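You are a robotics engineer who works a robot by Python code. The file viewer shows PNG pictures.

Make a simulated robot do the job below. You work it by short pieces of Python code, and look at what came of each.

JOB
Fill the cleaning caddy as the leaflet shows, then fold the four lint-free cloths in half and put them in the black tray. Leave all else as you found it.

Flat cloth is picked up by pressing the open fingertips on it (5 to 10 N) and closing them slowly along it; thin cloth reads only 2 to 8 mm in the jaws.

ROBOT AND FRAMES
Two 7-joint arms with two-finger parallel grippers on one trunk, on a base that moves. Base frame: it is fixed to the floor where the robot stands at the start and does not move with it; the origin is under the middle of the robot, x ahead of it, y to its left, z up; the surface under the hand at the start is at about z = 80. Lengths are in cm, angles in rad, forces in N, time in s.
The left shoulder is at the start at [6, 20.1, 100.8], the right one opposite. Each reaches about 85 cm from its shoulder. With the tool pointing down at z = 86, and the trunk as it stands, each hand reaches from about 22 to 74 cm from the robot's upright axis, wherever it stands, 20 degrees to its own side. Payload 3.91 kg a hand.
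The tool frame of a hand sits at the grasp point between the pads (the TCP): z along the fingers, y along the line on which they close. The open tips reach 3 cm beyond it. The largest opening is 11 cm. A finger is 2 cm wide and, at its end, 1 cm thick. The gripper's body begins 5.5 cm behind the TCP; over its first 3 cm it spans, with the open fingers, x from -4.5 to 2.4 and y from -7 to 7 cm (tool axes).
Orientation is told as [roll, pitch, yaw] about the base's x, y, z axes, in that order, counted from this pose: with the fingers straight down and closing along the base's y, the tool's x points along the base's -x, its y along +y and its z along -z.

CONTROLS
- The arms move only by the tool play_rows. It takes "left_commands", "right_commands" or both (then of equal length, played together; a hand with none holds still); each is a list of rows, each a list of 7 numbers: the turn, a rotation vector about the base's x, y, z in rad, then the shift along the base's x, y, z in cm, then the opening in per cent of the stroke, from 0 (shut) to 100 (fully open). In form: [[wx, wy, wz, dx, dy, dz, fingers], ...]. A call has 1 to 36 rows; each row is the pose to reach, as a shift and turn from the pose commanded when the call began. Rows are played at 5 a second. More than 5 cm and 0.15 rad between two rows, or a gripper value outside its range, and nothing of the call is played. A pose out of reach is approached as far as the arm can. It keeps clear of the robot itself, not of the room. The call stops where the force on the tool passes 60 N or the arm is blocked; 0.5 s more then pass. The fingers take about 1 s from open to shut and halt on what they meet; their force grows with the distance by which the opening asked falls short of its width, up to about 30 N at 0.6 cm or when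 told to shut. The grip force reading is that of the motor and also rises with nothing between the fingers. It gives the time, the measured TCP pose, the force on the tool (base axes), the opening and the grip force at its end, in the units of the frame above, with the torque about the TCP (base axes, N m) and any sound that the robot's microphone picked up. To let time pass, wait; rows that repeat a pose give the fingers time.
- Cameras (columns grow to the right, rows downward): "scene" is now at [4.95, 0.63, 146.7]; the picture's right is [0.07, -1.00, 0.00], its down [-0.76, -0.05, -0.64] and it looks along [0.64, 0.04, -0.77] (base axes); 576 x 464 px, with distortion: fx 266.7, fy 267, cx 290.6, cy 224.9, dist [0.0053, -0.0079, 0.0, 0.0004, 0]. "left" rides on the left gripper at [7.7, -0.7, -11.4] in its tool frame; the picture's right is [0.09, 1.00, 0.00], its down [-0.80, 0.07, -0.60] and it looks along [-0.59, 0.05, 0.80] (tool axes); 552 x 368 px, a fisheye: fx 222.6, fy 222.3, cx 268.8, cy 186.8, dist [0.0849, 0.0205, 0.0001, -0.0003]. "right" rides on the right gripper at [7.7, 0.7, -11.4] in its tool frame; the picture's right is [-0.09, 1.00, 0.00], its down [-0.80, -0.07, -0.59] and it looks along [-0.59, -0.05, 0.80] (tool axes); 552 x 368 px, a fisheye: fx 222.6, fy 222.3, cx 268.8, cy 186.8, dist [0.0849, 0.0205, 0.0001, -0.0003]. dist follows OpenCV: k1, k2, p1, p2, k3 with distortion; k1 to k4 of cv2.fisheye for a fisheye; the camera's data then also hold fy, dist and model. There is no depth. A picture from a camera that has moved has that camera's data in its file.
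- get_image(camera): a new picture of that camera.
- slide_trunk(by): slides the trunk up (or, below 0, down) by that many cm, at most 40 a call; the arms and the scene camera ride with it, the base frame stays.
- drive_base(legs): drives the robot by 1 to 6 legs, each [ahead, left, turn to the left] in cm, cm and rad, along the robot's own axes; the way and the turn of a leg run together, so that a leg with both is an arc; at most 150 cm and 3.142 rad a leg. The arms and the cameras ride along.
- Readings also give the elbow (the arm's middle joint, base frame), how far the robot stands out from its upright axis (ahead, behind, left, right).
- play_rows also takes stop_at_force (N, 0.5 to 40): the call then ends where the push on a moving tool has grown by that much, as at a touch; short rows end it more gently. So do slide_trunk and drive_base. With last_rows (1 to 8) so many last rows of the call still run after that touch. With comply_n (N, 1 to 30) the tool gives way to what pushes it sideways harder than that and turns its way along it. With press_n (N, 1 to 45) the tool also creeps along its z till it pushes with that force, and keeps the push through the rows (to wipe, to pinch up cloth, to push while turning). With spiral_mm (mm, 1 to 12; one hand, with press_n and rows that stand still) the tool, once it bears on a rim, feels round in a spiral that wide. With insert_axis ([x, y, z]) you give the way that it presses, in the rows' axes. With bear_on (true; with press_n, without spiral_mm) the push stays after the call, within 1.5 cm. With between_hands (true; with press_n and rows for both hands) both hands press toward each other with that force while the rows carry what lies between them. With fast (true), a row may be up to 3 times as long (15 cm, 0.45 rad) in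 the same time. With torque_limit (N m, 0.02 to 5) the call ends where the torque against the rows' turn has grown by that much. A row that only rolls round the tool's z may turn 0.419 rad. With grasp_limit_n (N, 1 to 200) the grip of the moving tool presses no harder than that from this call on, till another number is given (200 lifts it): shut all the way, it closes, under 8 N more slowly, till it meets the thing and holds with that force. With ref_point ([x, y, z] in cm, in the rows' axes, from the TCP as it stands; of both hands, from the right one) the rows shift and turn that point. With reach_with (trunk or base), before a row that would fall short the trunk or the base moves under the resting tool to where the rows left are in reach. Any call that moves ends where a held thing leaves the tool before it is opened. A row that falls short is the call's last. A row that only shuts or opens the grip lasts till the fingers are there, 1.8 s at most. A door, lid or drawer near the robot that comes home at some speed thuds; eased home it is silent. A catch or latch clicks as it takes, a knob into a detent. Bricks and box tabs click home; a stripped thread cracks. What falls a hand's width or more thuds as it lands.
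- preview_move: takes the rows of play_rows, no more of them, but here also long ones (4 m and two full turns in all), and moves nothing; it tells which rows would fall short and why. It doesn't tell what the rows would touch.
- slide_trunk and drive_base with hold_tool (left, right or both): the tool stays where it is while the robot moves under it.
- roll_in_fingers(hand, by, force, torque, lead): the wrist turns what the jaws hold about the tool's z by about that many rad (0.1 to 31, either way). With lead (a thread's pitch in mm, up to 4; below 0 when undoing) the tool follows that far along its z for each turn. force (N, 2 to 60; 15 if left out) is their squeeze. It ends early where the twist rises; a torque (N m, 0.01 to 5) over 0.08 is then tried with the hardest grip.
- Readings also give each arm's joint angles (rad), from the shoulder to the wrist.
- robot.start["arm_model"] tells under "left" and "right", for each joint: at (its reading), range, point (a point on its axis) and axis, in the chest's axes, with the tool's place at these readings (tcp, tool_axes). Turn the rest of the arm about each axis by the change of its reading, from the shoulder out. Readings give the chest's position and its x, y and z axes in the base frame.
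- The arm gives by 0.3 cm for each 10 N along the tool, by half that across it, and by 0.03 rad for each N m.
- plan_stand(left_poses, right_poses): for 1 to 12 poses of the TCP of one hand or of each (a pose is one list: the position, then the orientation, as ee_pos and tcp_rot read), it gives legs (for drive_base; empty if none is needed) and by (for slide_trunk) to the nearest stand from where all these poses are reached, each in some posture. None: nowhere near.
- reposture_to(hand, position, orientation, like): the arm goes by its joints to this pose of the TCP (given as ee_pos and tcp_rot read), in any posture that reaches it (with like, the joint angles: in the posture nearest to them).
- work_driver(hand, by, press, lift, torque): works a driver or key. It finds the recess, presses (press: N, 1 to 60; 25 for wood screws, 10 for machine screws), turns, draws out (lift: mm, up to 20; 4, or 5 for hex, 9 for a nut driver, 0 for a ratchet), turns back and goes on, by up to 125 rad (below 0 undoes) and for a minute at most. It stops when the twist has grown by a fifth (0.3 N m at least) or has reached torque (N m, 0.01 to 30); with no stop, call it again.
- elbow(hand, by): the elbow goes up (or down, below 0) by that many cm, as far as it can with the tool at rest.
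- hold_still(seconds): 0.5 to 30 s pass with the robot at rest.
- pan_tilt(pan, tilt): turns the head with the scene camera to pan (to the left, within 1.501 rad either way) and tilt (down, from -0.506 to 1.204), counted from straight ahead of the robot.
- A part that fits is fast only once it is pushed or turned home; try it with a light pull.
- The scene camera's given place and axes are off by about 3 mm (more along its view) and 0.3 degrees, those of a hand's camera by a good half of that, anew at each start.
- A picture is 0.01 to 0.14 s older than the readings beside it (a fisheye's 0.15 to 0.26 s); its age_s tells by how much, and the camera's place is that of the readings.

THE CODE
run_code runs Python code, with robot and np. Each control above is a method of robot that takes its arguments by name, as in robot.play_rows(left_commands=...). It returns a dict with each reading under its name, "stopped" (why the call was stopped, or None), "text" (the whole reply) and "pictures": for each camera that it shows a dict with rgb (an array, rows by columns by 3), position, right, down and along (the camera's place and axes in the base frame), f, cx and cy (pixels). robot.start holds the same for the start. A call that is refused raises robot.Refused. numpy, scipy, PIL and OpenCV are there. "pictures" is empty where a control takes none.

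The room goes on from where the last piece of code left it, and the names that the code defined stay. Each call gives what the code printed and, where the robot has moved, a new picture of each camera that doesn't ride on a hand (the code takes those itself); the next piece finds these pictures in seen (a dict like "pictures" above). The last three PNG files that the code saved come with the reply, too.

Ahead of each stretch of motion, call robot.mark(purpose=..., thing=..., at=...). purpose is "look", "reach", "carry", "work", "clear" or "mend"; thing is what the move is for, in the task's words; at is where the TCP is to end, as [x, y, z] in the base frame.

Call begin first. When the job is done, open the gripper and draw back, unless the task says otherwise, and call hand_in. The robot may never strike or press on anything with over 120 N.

Request:
begin()

```text
The code runs in /workdir/runs/start0.
t: 0.0
left_ee_pos: [41.21, 34.58, 100.67]
left_tcp_rot: [-0.002, 0.0, 0.0]
left_wrist_force: [0.0, 0.0, 0.0]
left_torque: [0.0, 0.0, 0.0]
left_opening: 10.98
left_finger_force: 0.1
left_joint angles: [0.164, 0.171, -0.023, 1.698, -0.36, 1.225, -0.072]
left_elbow: [11.7, 32.4, 131.8]
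right_ee_pos: [44.31, -3.95, 100.35]
right_tcp_rot: [0.0, 0.002, 0.0]
right_wrist_force: [0.0, 0.0, 0.0]
right_torque: [0.0, 0.0, 0.0]
right_opening: 10.98
right_finger_force: 0.1
right_joint angles: [-0.454, 0.534, 0.099, 1.569, -0.367, 1.251, 0.696]
right_elbow: [21.5, -23.0, 130.8]
trunk travel left (down, up): [-45.2, 13.8]
robot x, y, heading: [-0.2, 0.11, 0.0]
stands out: [50.0, 29.0, 42.0, 30.0]
chest position: [0.17, 0.07, 100.81]
chest axes: [[1.0, 0.0, -0.0017], [0.0, 1.0, -0.0007], [0.0017, 0.0007, 1.0]]
head pan, tilt: [0.068, 0.869]
at 0 s; pictures: scene
```

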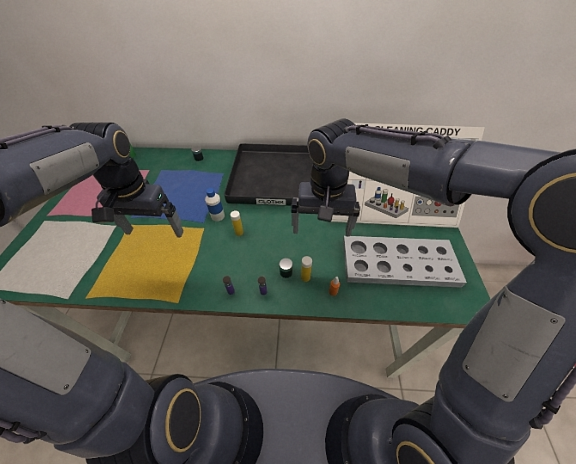

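```python
from PIL import Image
import cv2, json
print(robot.start.keys())
pics={}
for c in ['scene','left','right']:
    r=robot.get_image(camera=c)
    p=r['pictures'][c]; pics[c]=p
    print(c,{k:v for k,v in p.items() if k!='rgb'})
    im=Image.fromarray(p['rgb']); im.resize((im.width*3,im.height*3),Image.LANCZOS).save(f'{c}0.png')
print(robot.start['arm_model'])
```

```text
dict_keys(['stopped', 'text', 't', 'left_ee_pos', 'left_tcp_rot', 'left_wrist_force', 'left_torque', 'left_opening', 'left_finger_force', 'left_joint angles', 'left_elbow', 'right_ee_pos', 'right_tcp_rot', 'right_wrist_force', 'right_torque', 'right_opening', 'right_finger_force', 'right_joint angles', 'right_elbow', 'trunk travel left (down, up)', 'robot x, y, heading', 'stands out', 'chest position', 'chest axes', 'head pan, tilt', 'pictures', 'arm_model'])
scene {'position': array([  4.95,   0.63, 146.7 ]), 'right': array([ 6.860e-02, -9.976e-01,  5.000e-04]), 'down': array([-0.7633, -0.0529, -0.6439]), 'along': array([ 0.6424,  0.0438, -0.7651]), 'f': 266.7, 'cx': 290.6, 'cy': 224.9, 'fy': 267.0, 'dist': array([ 0.0053, -0.0079,  0.    ,  0.0004,  0.    ]), 'model': 'radial', 'age_s': 0.045}
left {'position': array([ 33.53,  33.82, 112.05]), 'right': array([-0.0873,  0.9962, -0.0021]), 'down': array([0.8007, 0.0715, 0.5947]), 'along': array([ 0.5926,  0.0503, -0.8039]), 'f': 222.6, 'cx': 268.8, 'cy': 186.8, 'fy': 222.3, 'dist': array([ 0.0849,  0.0205,  0.0001, -0.0003]), 'model': 'fisheye', 'age_s': 0.21}
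right {'position': array([ 36.66,  -3.36, 111.78]), 'right': array([ 8.770e-02,  9.962e-01, -8.000e-04]), 'down': array([ 0.8026, -0.0702,  0.5925]), 'along': array([ 0.5902, -0.0526, -0.8056]), 'f': 222.6, 'cx': 268.8, 'cy': 186.8, 'fy': 222.3, 'dist': array([ 0.0849,  0.0205,  0.0001, -0.0003]), 'model': 'fisheye', 'age_s': 0.197}
{'left': {'at': [0.16424, 0.17139, -0.02286, 1.69751, -0.36024, 1.2247, -0.07243], 'range': [[-2.25147, 2.25147], [-1.46608, 2.05949], [-2.56563, 2.56563], [0.03491, 2.6529], [-2.86234, 2.86234], [-2.00713, 2.00713], [-3.00197, 3.00197]], 'point': [[5.86, 14.56, -15.08], [5.83, 20.07, 0.05], [7.52, 23.76, 9.34], [11.47, 32.36, 31.03], [20.85, 33.03, 27.68], [40.79, 34.45, 20.56], [40.81, 34.45, 13.56]], 'axis': [[-0.0016, 0.3423, 0.9396], [-0.1629, 0.927, -0.3379], [-0.1668, -0.3635, -0.9166], [-0.185, 0.9246, -0.333], [-0.9397, -0.0672, 0.3355], [-0.0716, 0.9974, -0.0009], [-0.0041, 0.0006, 1.0]], 'slides': [False, False, False, False, False, False, False], 'tcp': [40.87, 34.44, 0.06], 'tool_axes': [[-1.0, 0.0007, -0.0041], [0.0007, 1.0, -0.0006], [0.0041, -0.0006, -1.0]]}, 'right': {'at': [-0.45379, 0.53355, 0.09879, 1.56888, -0.36687, 1.25105, 0.69674], 'range': [[-2.25147, 2.25147], [-1.46608, 2.05949], [-2.56563, 2.56563], [0.03491, 2.6529], [-2.86234, 2.86234], [-2.00713, 2.00713], [-3.00197, 3.00197]], 'point': [[5.86, -14.68, -15.1], [5.83, -20.21, 0.02], [10.45, -21.08, 9.0], [21.23, -23.13, 29.96], [28.5, -17.04, 26.84], [43.95, -4.1, 20.2], [43.96, -4.1, 13.2]], 'axis': [[0.0016, 0.3435, -0.9392], [-0.4389, 0.8441, 0.308], [0.4557, -0.0864, 0.886], [-0.5132, 0.7877, 0.3407], [0.7282, 0.6098, -0.313], [-0.642, 0.7667, 0.0], [0.0011, 0.0009, -1.0]], 'slides': [False, False, False, False, False, False, False], 'tcp': [43.98, -4.08, -0.3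], 'tool_axes': [[-1.0, -0.0004, -0.0011], [-0.0004, 1.0, 0.0009], [0.0011, 0.0009, -1.0]]}}
at 0 s; pictures: scene0.png, left0.png, right0.png
```

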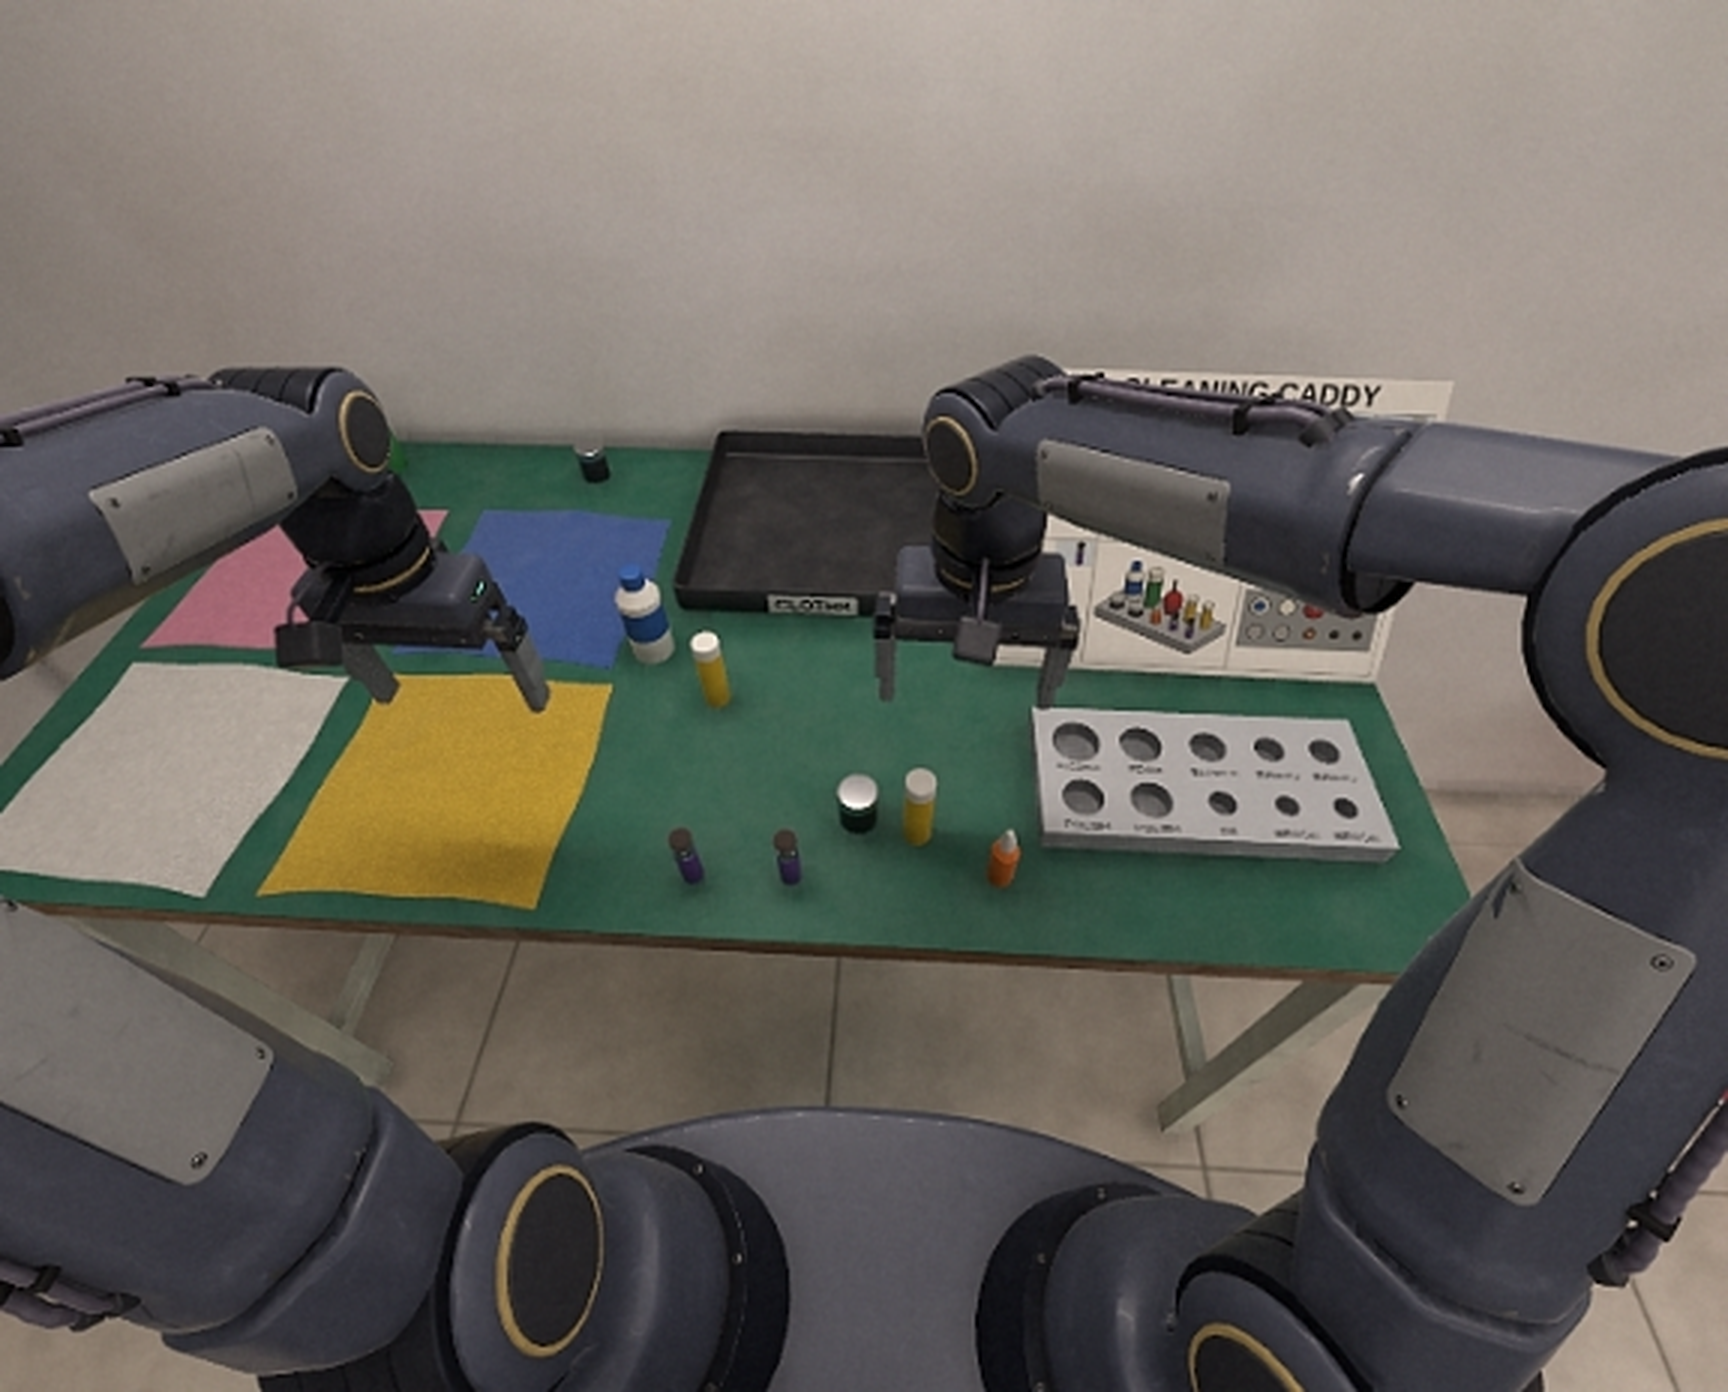

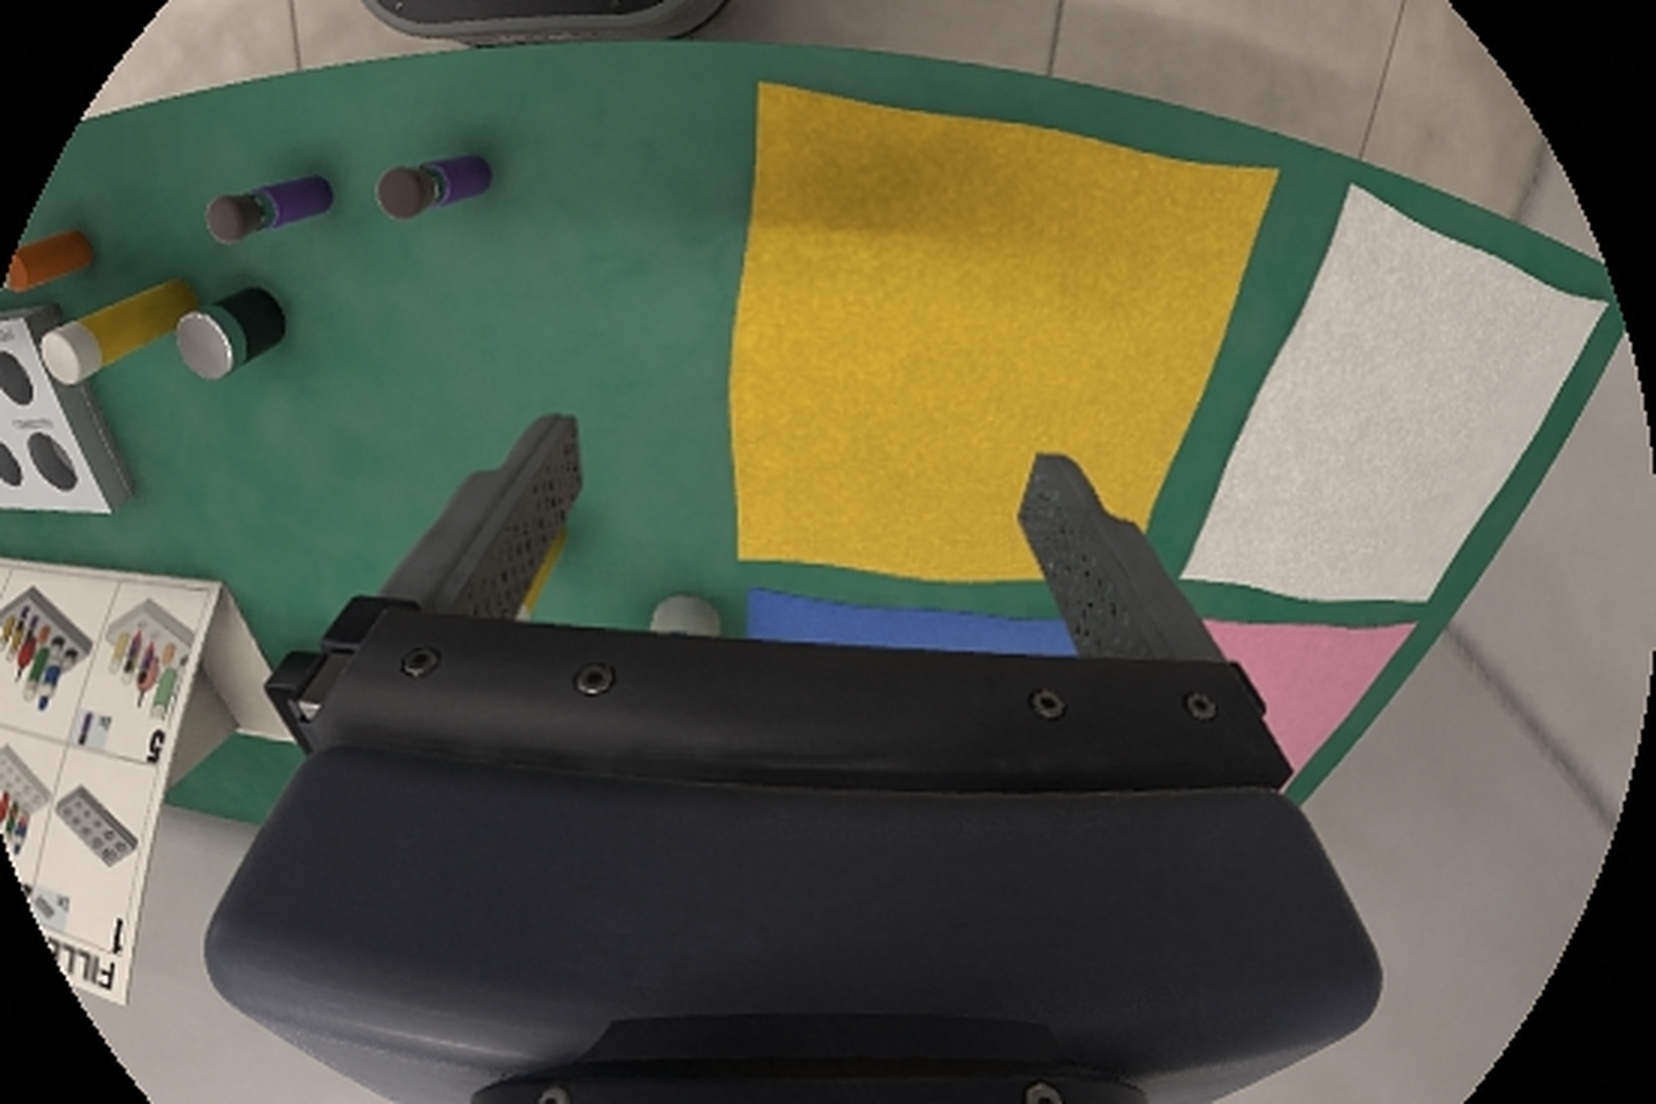

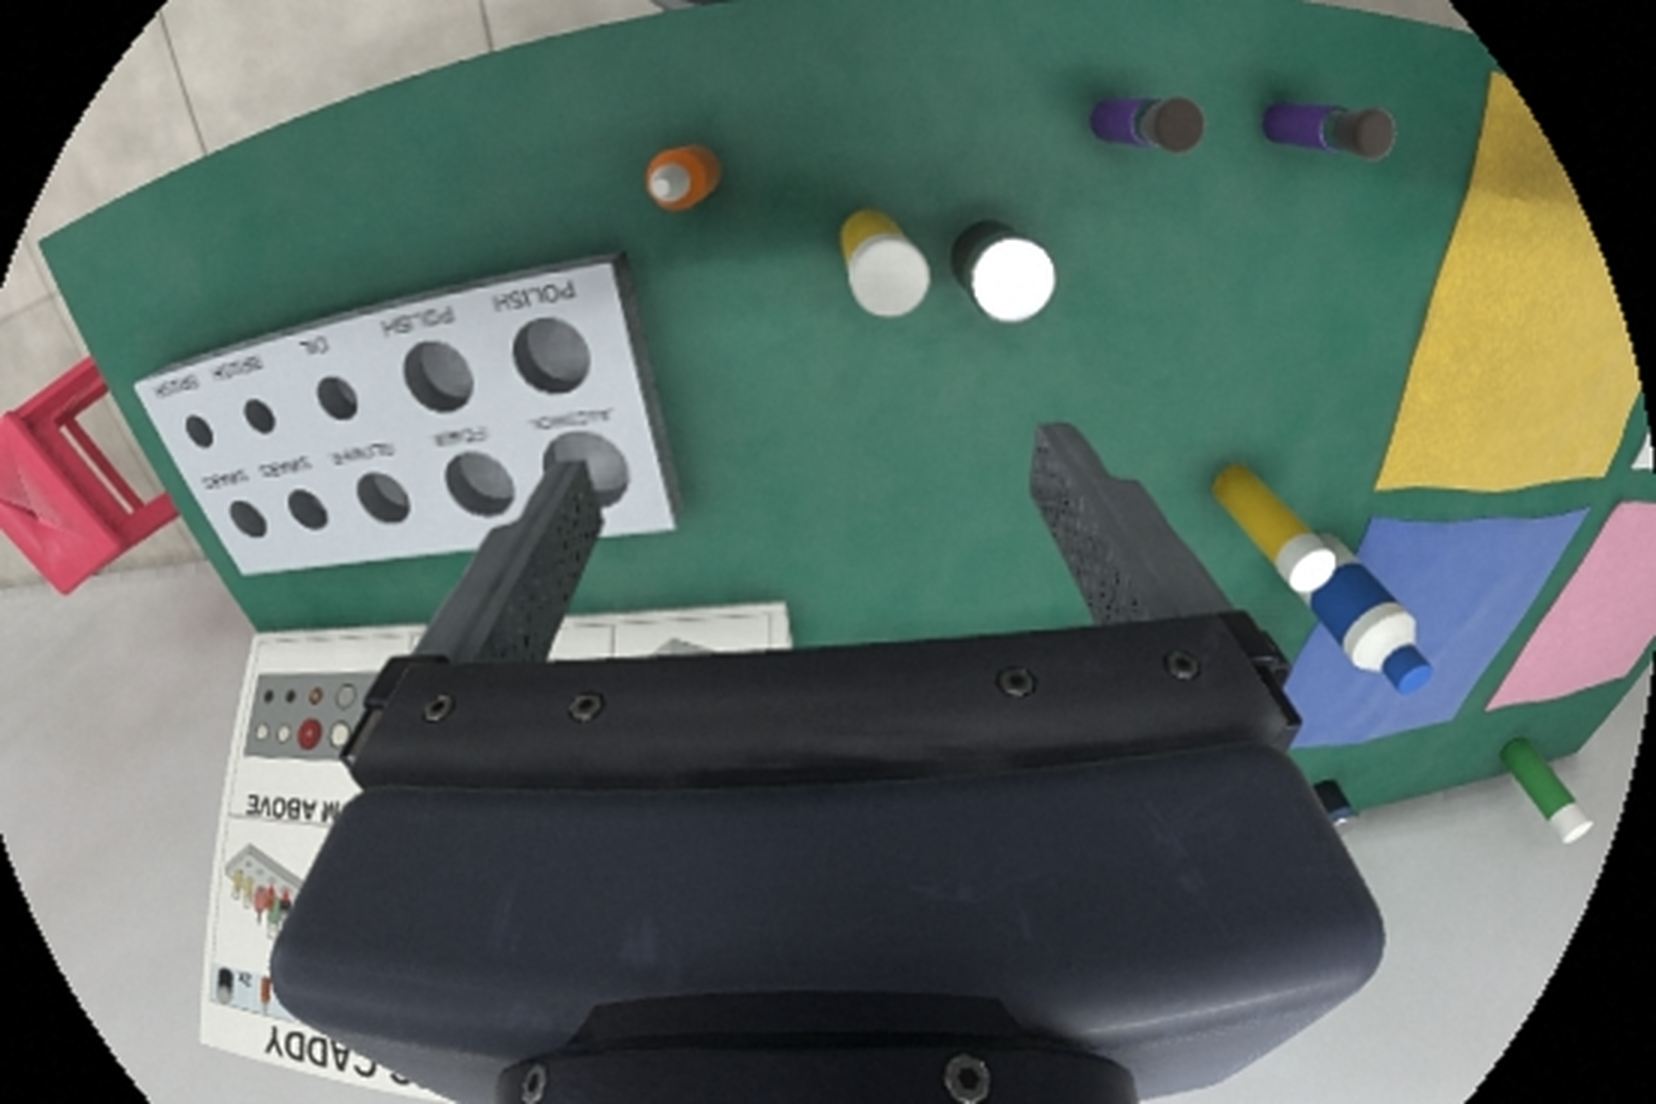

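```python
from scipy.spatial.transform import Rotation as Rot
def K_(p): return np.array([[p['f'],0,p['cx']],[0,p['fy'],p['cy']],[0,0,1.]])
def Rc(p): return np.stack([p['right'],p['down'],p['along']],1)
def ray(p,uv):
    uv=np.array(uv,float).reshape(-1,1,2)
    if p['model']=='fisheye': n=cv2.fisheye.undistortPoints(uv,K_(p),np.array(p['dist'],float).reshape(4,1))
    else: n=cv2.undistortPoints(uv,K_(p),np.array(p['dist'],float))
    n=n.reshape(-1,2); d=np.c_[n,np.ones(len(n))]@Rc(p).T
    return d/np.linalg.norm(d,axis=1,keepdims=True)
def onz(p,uv,z=80):
    d=ray(p,uv); t=(z-p['position'][2])/d[:,2]
    return np.squeeze(p['position']+d*t[:,None])
def proj(p,X):
    X=np.array(X,float).reshape(-1,3); c=(X-p['position'])@Rc(p)
    if p['model']=='fisheye':
        r=np.hypot(c[:,0],c[:,1]); th=np.arctan2(r,c[:,2]); k=p['dist']
        td=th*(1+k[0]*th**2+k[1]*th**4+k[2]*th**6+k[3]*th**8); s=td/np.maximum(r,1e-9)
        return np.squeeze(np.c_[p['f']*c[:,0]*s+p['cx'],p['fy']*c[:,1]*s+p['cy']])
    uv,_=cv2.projectPoints(c,np.zeros(3),np.zeros(3),K_(p),np.array(p['dist'],float))
    return np.squeeze(uv)
def tri(obs):
    A=np.zeros((3,3));b=np.zeros(3)
    for p,uv in obs:
        d=ray(p,uv)[0];M=np.eye(3)-np.outer(d,d);A+=M;b+=M@p['position']
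    X=np.linalg.solve(A,b)
    return X.round(2),[np.round(proj(p,X)-np.array(uv),1) for p,uv in obs]
def u3(x,y,s=3): return ((x+.5)/s-.5,(y+.5)/s-.5)
def crop(p,box,s,name,grid=False,rot=False):
    im=Image.fromarray(p['rgb']).crop(box); im=im.resize((im.width*s,im.height*s),Image.BICUBIC)
    if rot: im=im.rotate(180)
    im.save(name)
def topview(p,x0,x1,y0,y1,z=80,s=10,name=None,grid=5):
    xs=x1-(np.arange(int((x1-x0)*s))+.5)/s; ys=y1-(np.arange(int((y1-y0)*s))+.5)/s
    XX,YY=np.meshgrid(xs,ys,indexing='ij')
    uv=proj(p,np.c_[XX.ravel(),YY.ravel(),np.full(XX.size,z)]).reshape(XX.shape+(2,)).astype(np.float32)
    o=cv2.remap(p['rgb'],uv[...,0],uv[...,1],cv2.INTER_CUBIC)
    if grid:
        o=o.copy(); ov=o.copy()
        for x in np.arange(np.ceil(x0/grid)*grid,x1,grid):
            r=int((x1-x)*s); cv2.line(ov,(0,r),(o.shape[1],r),(255,255,255),1); cv2.putText(o,'%g'%x,(2,r-2),0,0.45,(255,0,0),1);cv2.putText(ov,'%g'%x,(2,r-2),0,0.45,(255,0,0),1)
        for y in np.arange(np.ceil(y0/grid)*grid,y1,grid):
            c=int((y1-y)*s); cv2.line(ov,(c,0),(c,o.shape[0]),(255,255,255),1); cv2.putText(o,'%g'%y,(c+2,12),0,0.45,(255,0,0),1);cv2.putText(ov,'%g'%y,(c+2,12),0,0.45,(255,0,0),1)
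        o=cv2.addWeighted(o,.7,ov,.3,0)
    if name: Image.fromarray(o).save(name)
    return o
S0,L0,R0=pics['scene'],pics['left'],pics['right']
print('yellow corners',tri([(S0,u3(537,908)),(L0,u3(759,82)),(R0,u3(1492,71))]),tri([(S0,u3(612,686)),(L0,u3(738,559)),(R0,u3(1375,491))]))
print(tri([(S0,u3(258,893)),(L0,u3(1279,169))]))
print('caddy',tri([(S0,u3(1033,708)),(L0,u3(110,512)),(R0,u3(675,529))]),tri([(S0,u3(1398,849)),(R0,u3(135,384))]),tri([(S0,u3(1349,720)),(R0,u3(243,574))]),tri([(S0,u3(1043,845)),(R0,u3(611,263))]))
print('brush',tri([(S0,u3(680,838)),(L0,u3(400,193)),(R0,u3(1372,134))]),tri([(S0,u3(785,840)),(L0,u3(228,218)),(R0,u3(1180,125))]))
print('polish',tri([(S0,u3(857,792)),(L0,u3(203,346)),(R0,u3(1013,279))]))
print('swab',tri([(S0,u3(921,781)),(L0,u3(62,355)),(R0,u3(890,279))]),tri([(S0,u3(705,642)),(R0,u3(1313,569))]))
print('oil',tri([(S0,u3(1010,833)),(R0,u3(660,187))]))
print('alc',tri([(S0,u3(631,572)),(R0,u3(1413,678))]))
print('leaflet',tri([(S0,u3(1381,683)),(R0,u3(255,634))]),tri([(S0,u3(1453,381)),(R0,u3(201,1042))]),tri([(L0,u3(222,583)),(R0,u3(785,603))]))
topview(S0,25,110,-60,100,s=10,name='top.png')
```

```text
yellow corners (array([32.2 , 31.63, 80.34]), [array([0.5, 0.4]), array([0.3, 1. ]), array([ 0.9, -0.2])]) (array([57.16, 31.86, 80.41]), [array([0.9, 0.3]), array([0.8, 0.6]), array([ 0.8, -0.2])])
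(array([31.6 , 55.88, 81.19]), [array([1., 0.]), array([1.5, 0.1])])
caddy (array([ 54.92, -11.94,  83.27]), [array([-0.3,  0.5]), array([-0.1,  0.5]), array([-0.5,  0.3])]) (array([ 42.06, -43.57,  82.27]), [array([-0.2,  0.4]), array([-0.3,  0.6])]) (array([ 56.37, -43.75,  82.14]), [array([-0.2,  0.8]), array([-0.2,  1.1])]) (array([ 41.72, -12.86,  80.04]), [array([ 0.8, -0.3]), array([ 1.4, -0.7])])
brush (array([36.35, 18.67, 86.87]), [array([0.8, 0.3]), array([0.9, 1.1]), array([ 1.6, -0.6])]) (array([36.77, 10.01, 86.85]), [array([0.4, 0.3]), array([0.4, 1.2]), array([ 1. , -0.8])])
polish (array([42.97,  4.47, 85.  ]), [array([0.6, 0.3]), array([0.2, 0.6]), array([ 1.3, -0.3])])
swab (array([41.78, -0.99, 89.06]), [array([0.2, 0.7]), array([-0.1,  1.7]), array([ 0.7, -0.8])]) (array([56.6 , 20.65, 88.62]), [array([0. , 0.7]), array([0.2, 1.4])])
oil (array([38.17, -8.44, 87.99]), [array([ 0.1, -0. ]), array([ 0.1, -0. ])])
alc (array([63.25, 29.22, 91.26]), [array([-0.1,  0.6]), array([-0. ,  1.1])])
leaflet (array([ 64.36, -51.06,  78.96]), [array([-0.1,  0.6]), array([-0. ,  0.8])]) (array([ 79.25, -49.94, 106.18]), [array([0.3, 0.6]), array([0.6, 0.9])]) (array([62.3 , -7.  , 80.87]), [array([-0. , -0.1]), array([0. , 0.1])])
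at 0 s; pictures: top.png
```

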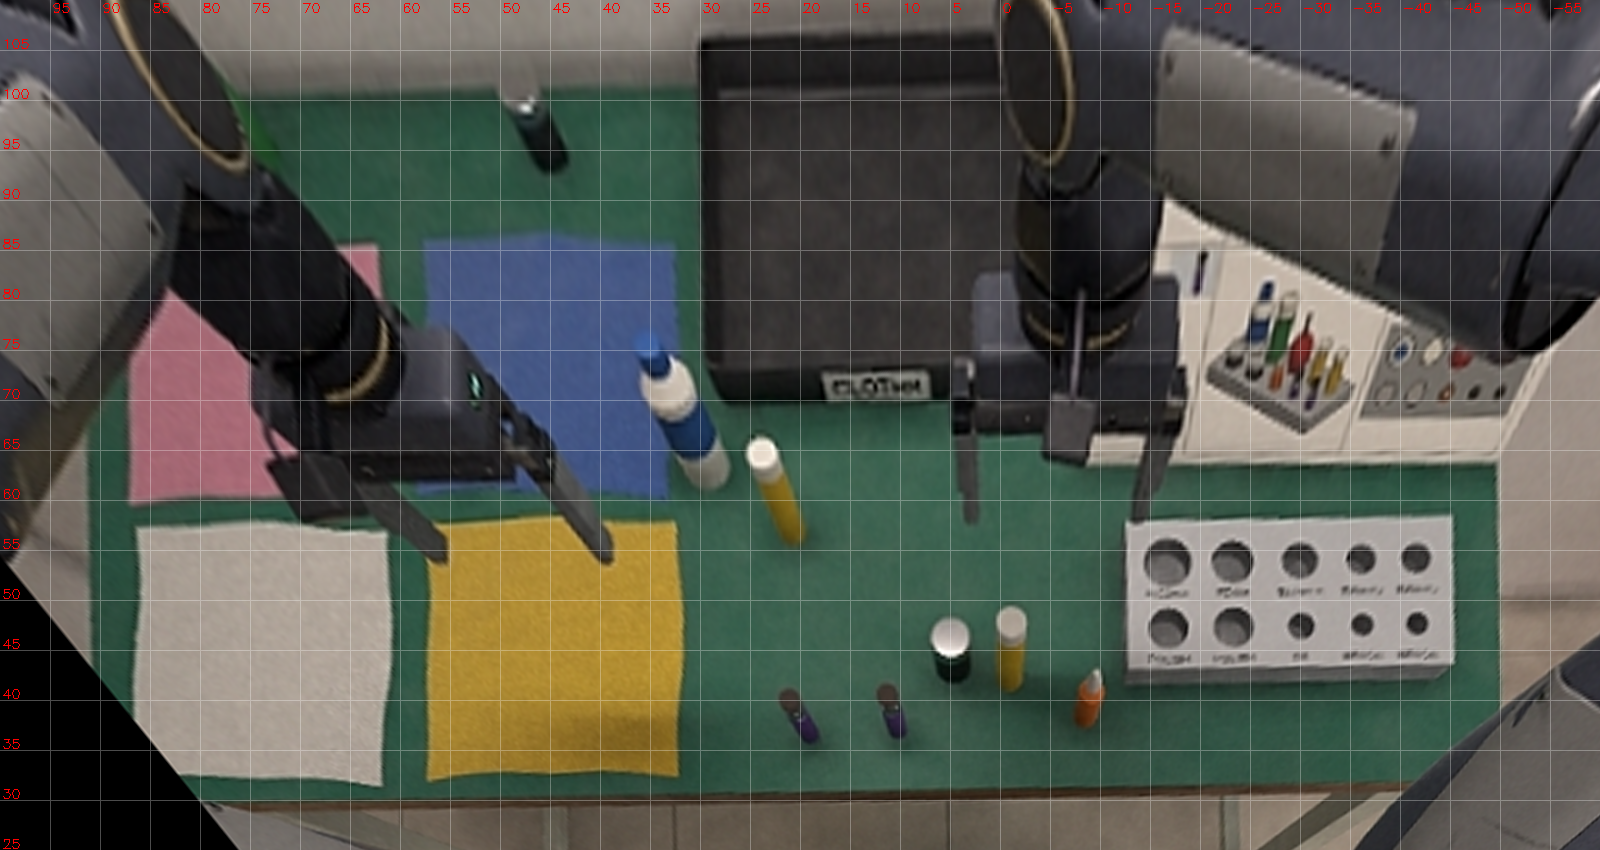

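```python
RD=np.diag([-1.,1,-1])
st=dict(robot.start)
def upd(r):
    global st
    for k,v in r.items():
        if k not in('pictures',): st[k]=v
    return r
def RR(rpy): return Rot.from_euler('xyz',rpy)
def pose(h): return np.array(st[h+'_ee_pos'],float),RR(st[h+'_tcp_rot'])
def campose(h,pos,rpy):
    p0=pics[h]; P0=np.array(robot.start[h+'_ee_pos']); M=(RR(rpy)*RR(robot.start[h+'_tcp_rot']).inv()).as_matrix()
    q=dict(p0); q['position']=np.array(pos)+M@(p0['position']-P0)
    for k in('right','down','along'): q[k]=M@p0[k]
    return q
grip={'left':100.,'right':100.}
def path(h,wps,v=4.0,w=0.12,n=None,blend=3.0,start=None,ease=True):
    """wps: list of (pos, rpy|None, grip|None). returns rows with rounded corners and eased ends"""
    P0,Q0=pose(h) if start is None else start
    Ps=[P0];Qs=[Q0];Gs=[grip[h]]
    for p,r,g in wps:
        Ps.append(np.array(p,float));Qs.append(Qs[-1] if r is None else (r if isinstance(r,Rot) else RR(r)));Gs.append(Gs[-1] if g is None else g)
    L=[max(np.linalg.norm(Ps[i+1]-Ps[i])/v,(Qs[i+1]*Qs[i].inv()).magnitude()/w,abs(Gs[i+1]-Gs[i])/25.,1e-3) for i in range(len(wps))]
    T=np.r_[0,np.cumsum(L)]
    RV=np.array([(q*Q0.inv()).as_rotvec() for q in Qs]); D=np.c_[RV,np.array(Ps)-P0,Gs]
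    def at(t): return np.array([np.interp(t,T,D[:,j]) for j in range(7)])
    b=blend/v
    def sm(t):
        hw=min(b,t,T[-1]-t)
        return np.mean([at(t+x) for x in np.linspace(-hw,hw,9)],0)
    if n is None: n=int(np.ceil(T[-1]+(1.5 if ease else 0)))
    n=max(n,1)
    if ease and n>=3:
        sp=np.ones(n); sp[0]=.55; sp[-1]=.35
        if n>=5: sp[-2]=.7
    else: sp=np.ones(n)
    ts=np.cumsum(sp)/sp.sum()*T[-1]
    rows=np.array([sm(t) for t in ts]); rows[:,6]=np.clip(rows[:,6],0,100)
    return rows
def show(r,hs=('left','right')):
    s='t %.1f stopped=%s'%(r['t'],r['stopped'])
    for h in hs: s+='\n %s pos %s rot %s F %s op %s ff %s elbow %s'%(h,r[h+'_ee_pos'],r[h+'_tcp_rot'],r[h+'_wrist_force'],r[h+'_opening'],r[h+'_finger_force'],r.get(h+'_elbow'))
    known=('t:','left_','right_','trunk travel','robot x','stands out','chest','head pan')
    ex=[l for l in r['text'].split('\n') if not l.startswith(known)]
    if ex: s+='\n '+' | '.join(ex)
    print(s)
def play(left=None,right=None,quiet=False,**kw):
    a={}
    if left is not None: a['left_commands']=np.round(left,4).tolist()
    if right is not None: a['right_commands']=np.round(right,4).tolist()
    r=upd(robot.play_rows(**a,**kw))
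    if left is not None: grip['left']=float(left[-1][6])
    if right is not None: grip['right']=float(right[-1][6])
    if not quiet: show(r,[h for h,x in(('left',left),('right',right)) if x is not None])
    return r
def prev(left=None,right=None):
    a={}
    if left is not None: a['left_commands']=np.round(left,4).tolist()
    if right is not None: a['right_commands']=np.round(right,4).tolist()
    r=robot.preview_move(**a); print(r['text']); return r
def snap(c,name=None,s=3,rot=False):
    p=robot.get_image(camera=c)['pictures'][c]
    if name:
        im=Image.fromarray(p['rgb']); im=im.resize((im.width*s,im.height*s),Image.BICUBIC)
        if rot: im=im.rotate(180)
        im.save(name)
    return p
LF=np.array([[63,-7,80.5],[63,-50,80.5],[78,-50,106],[78,-7,106]])
for pos,rpy in [([50,-36,104],[0,-0.95,0.2]),([48,-38,106],[0,-1.0,0.25]),([47,-38,107],[0,-0.95,0.25])]:
    q=campose('right',pos,rpy); print(q['position'].round(1),proj(q,LF).round(0).tolist())
rows=path('right',[([48,-38,106],[0,-1.0,0.25],100)])
print(len(rows)); prev(right=rows)
```

```text
[ 36.4 -38.2 104.4] [[413.0, 37.0], [143.0, 20.0], [173.0, 199.0], [382.0, 183.0]]
[ 34.5 -40.8 105.7] [[405.0, 30.0], [152.0, 6.0], [177.0, 182.0], [373.0, 167.0]]
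[ 33.5 -40.8 107.4] [[399.0, 37.0], [158.0, 14.0], [178.0, 183.0], [371.0, 171.0]]
11
every row is in reach
at 0 s; pictures: scene
```

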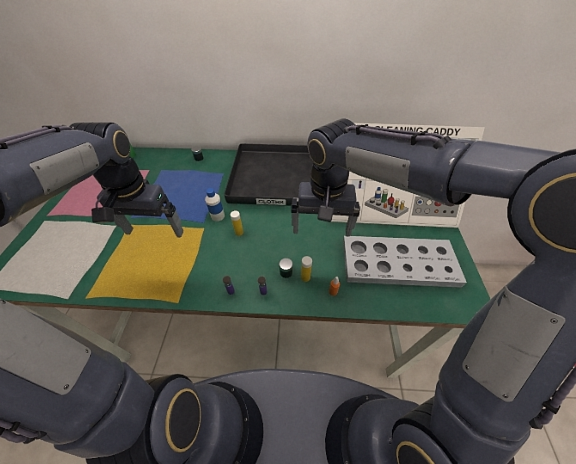

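```python
robot.mark(purpose='look',thing='leaflet',at=[48,-38,106])
r=play(right=rows)
R1=snap('right'); S1=snap('scene','scene1.png')
crop(R1,(120,0,440,220),5,'leaf_r.png',rot=True)
crop(S1,(310,105,500,240),8,'leaf_s.png')
```

```text
t 3.6 stopped=None
 right pos [47.9, -38.03, 106.01] rot [0.002, -1.0, 0.248] F [0.0, 0.2, -0.2] op 10.98 ff 0.3 elbow [6.1, -31.7, 132.6]
 right joints allow a turn about the tool's z of: [4.538, -1.222]
at 4 s; pictures: scene, scene1.png, leaf_r.png, leaf_s.png
```

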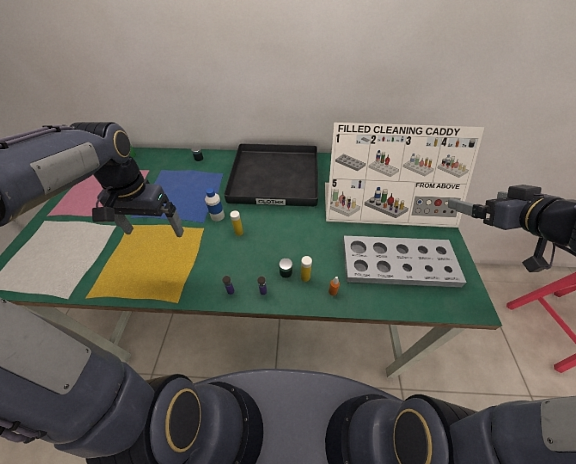

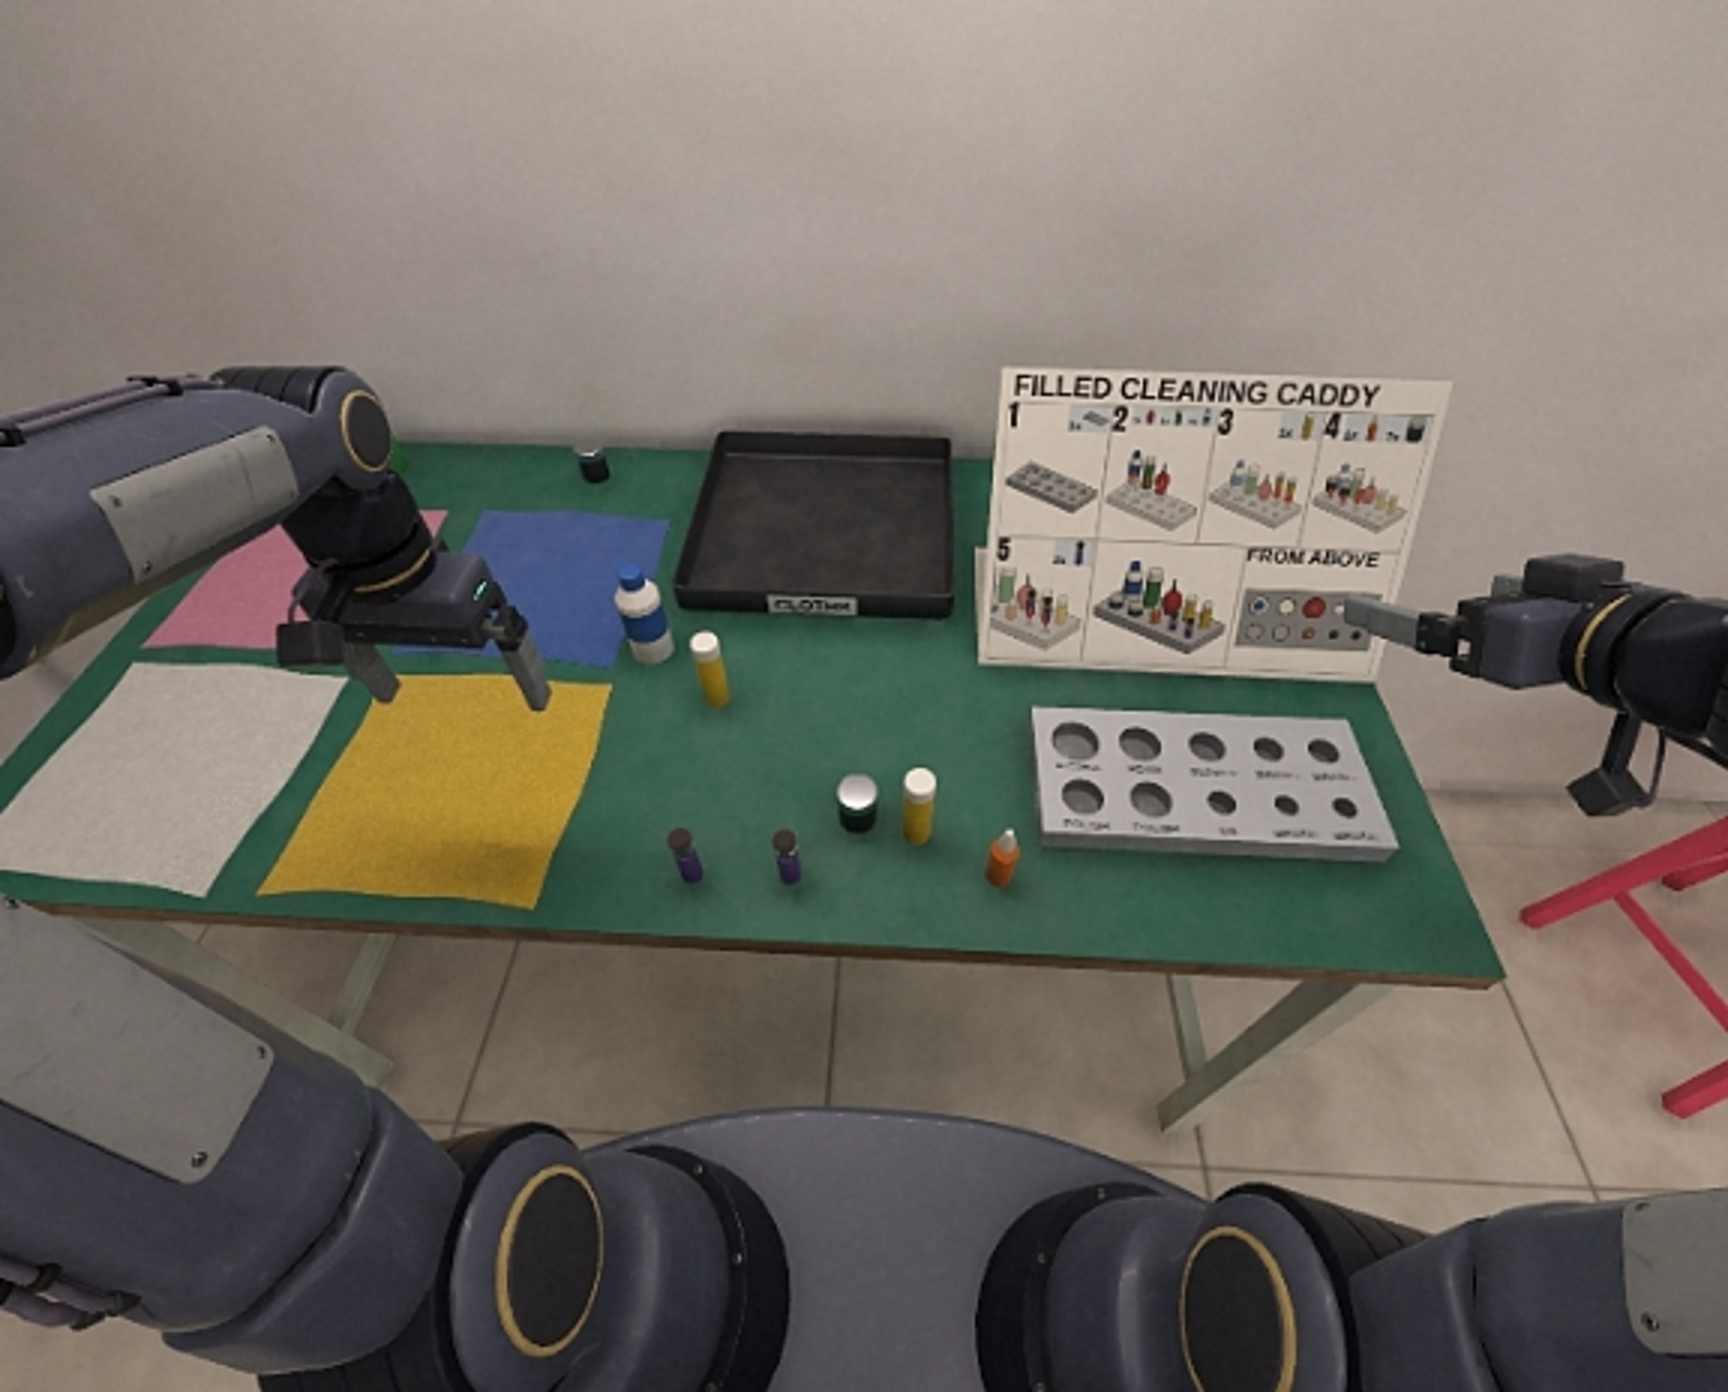

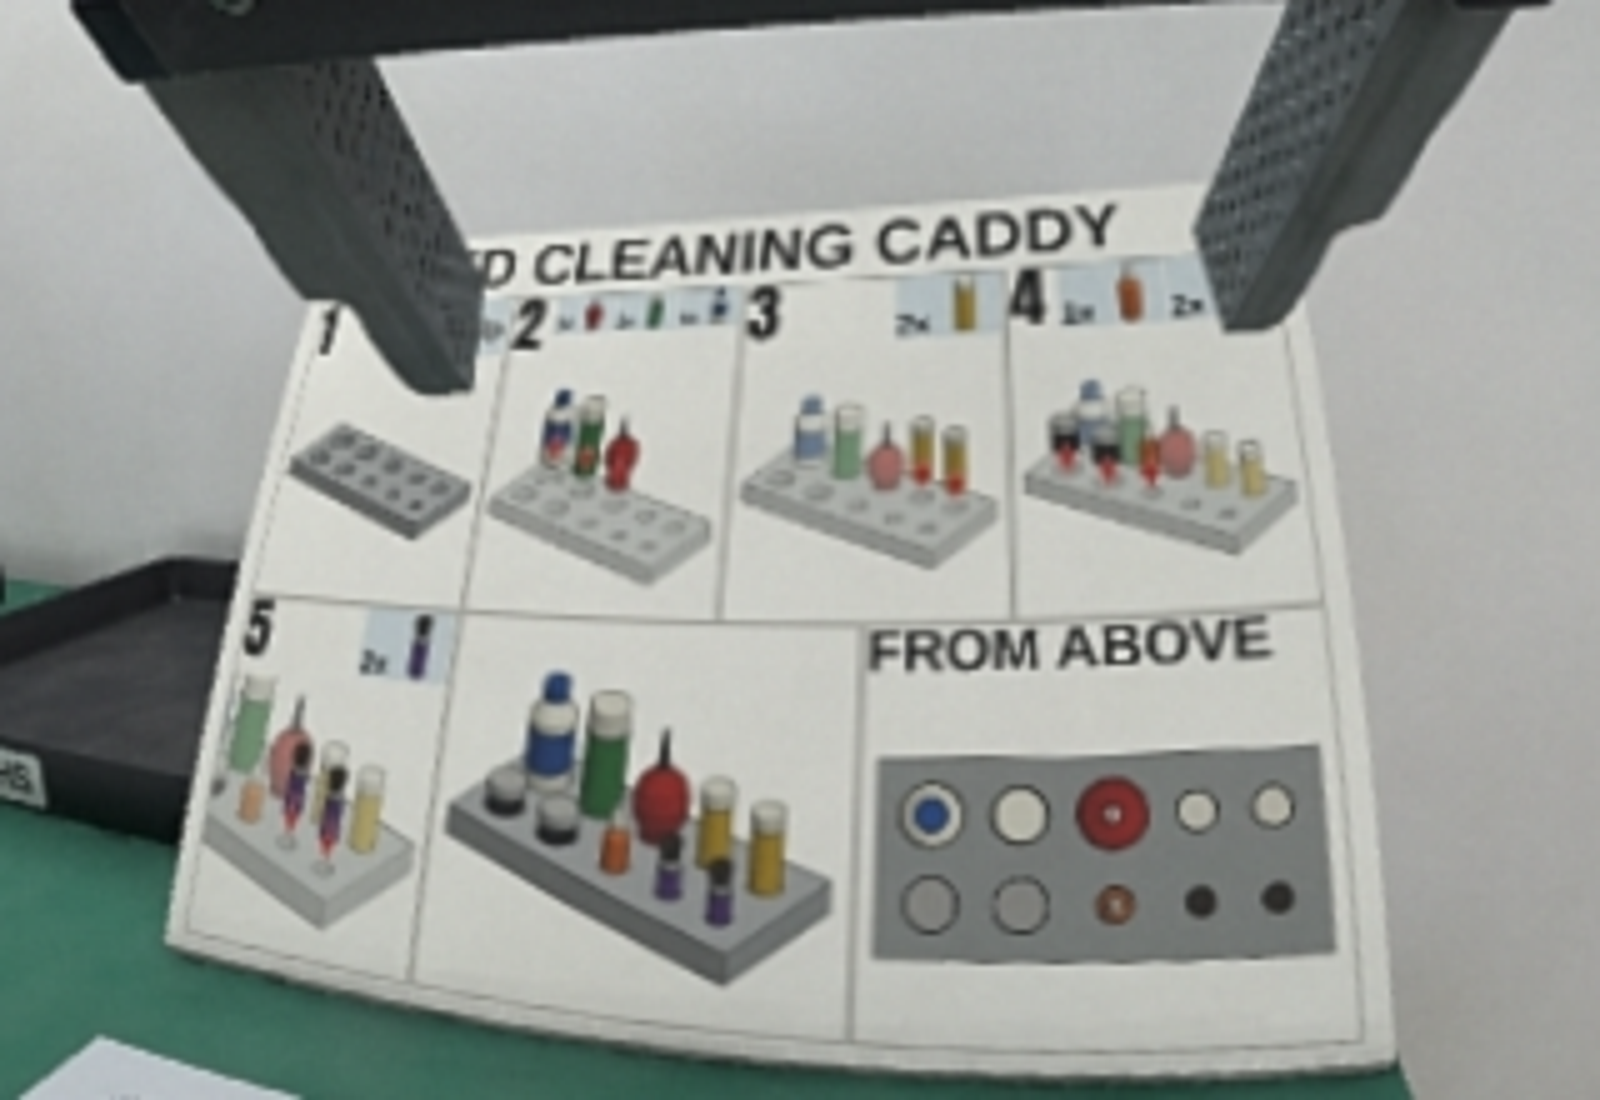

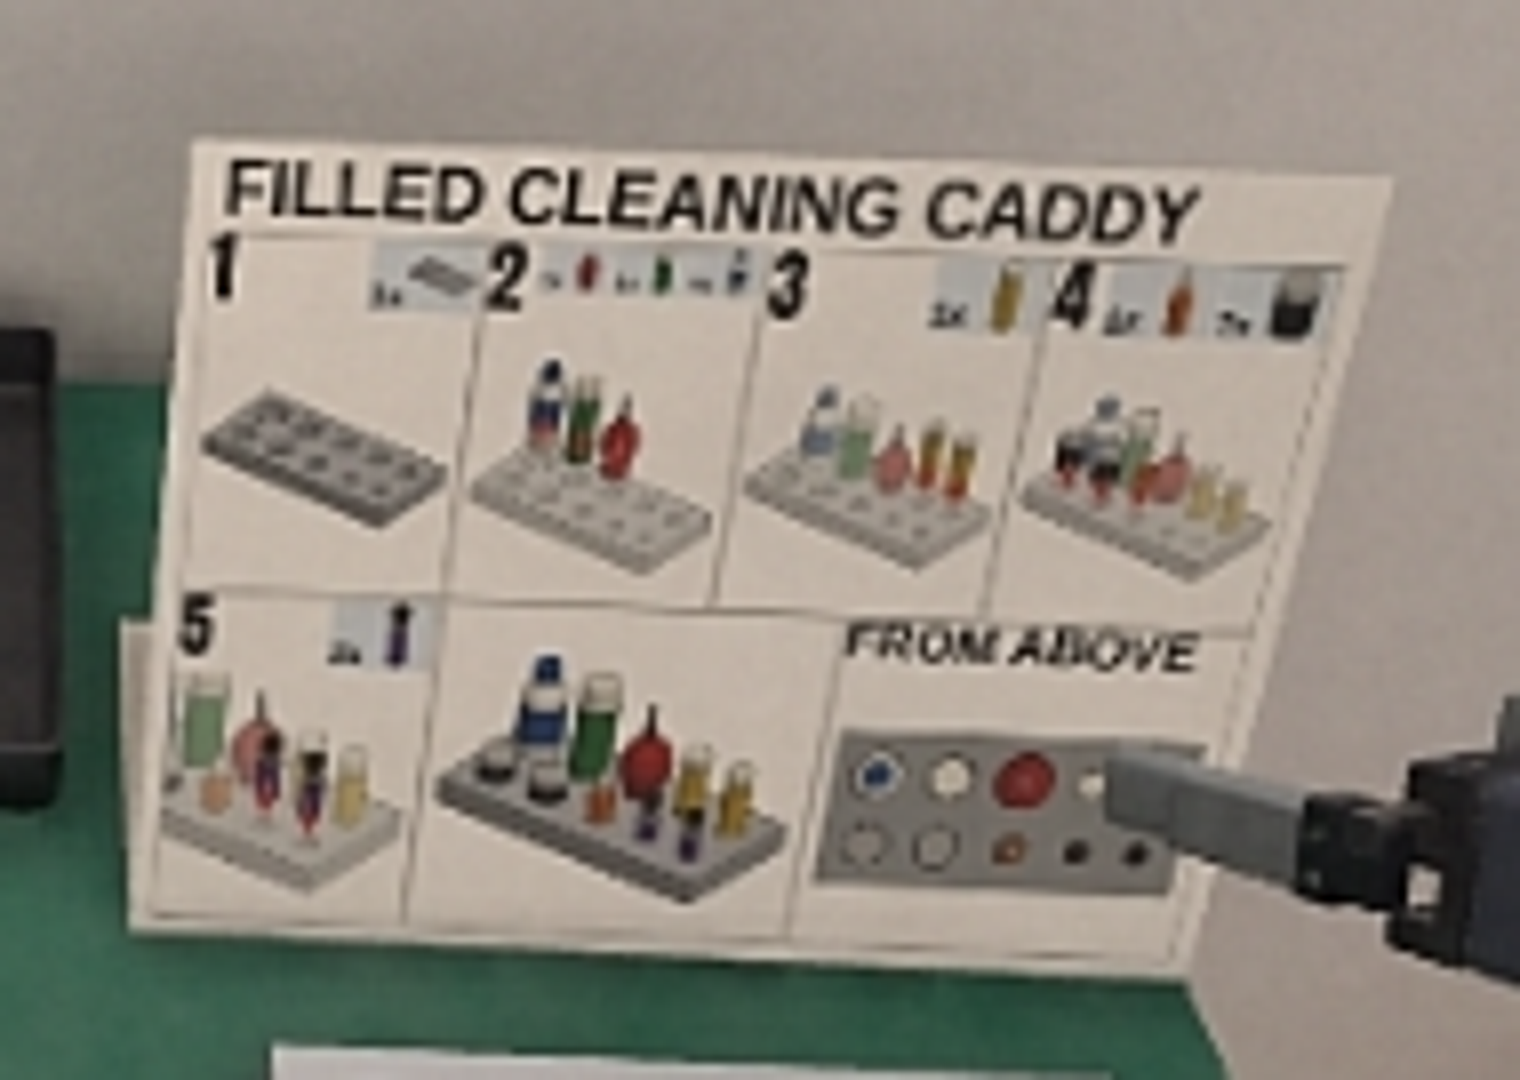

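```python
im=Image.fromarray(R1['rgb']); im.resize((im.width*3,im.height*3),Image.BICUBIC).rotate(180).save('r1.png')
crop(R0,(400,140,552,300),8,'r0c.png',rot=True)
crop(L0,(0,150,140,350),7,'l0c.png',rot=True)
```

```text
at 4 s; pictures: r1.png, r0c.png, l0c.png
```

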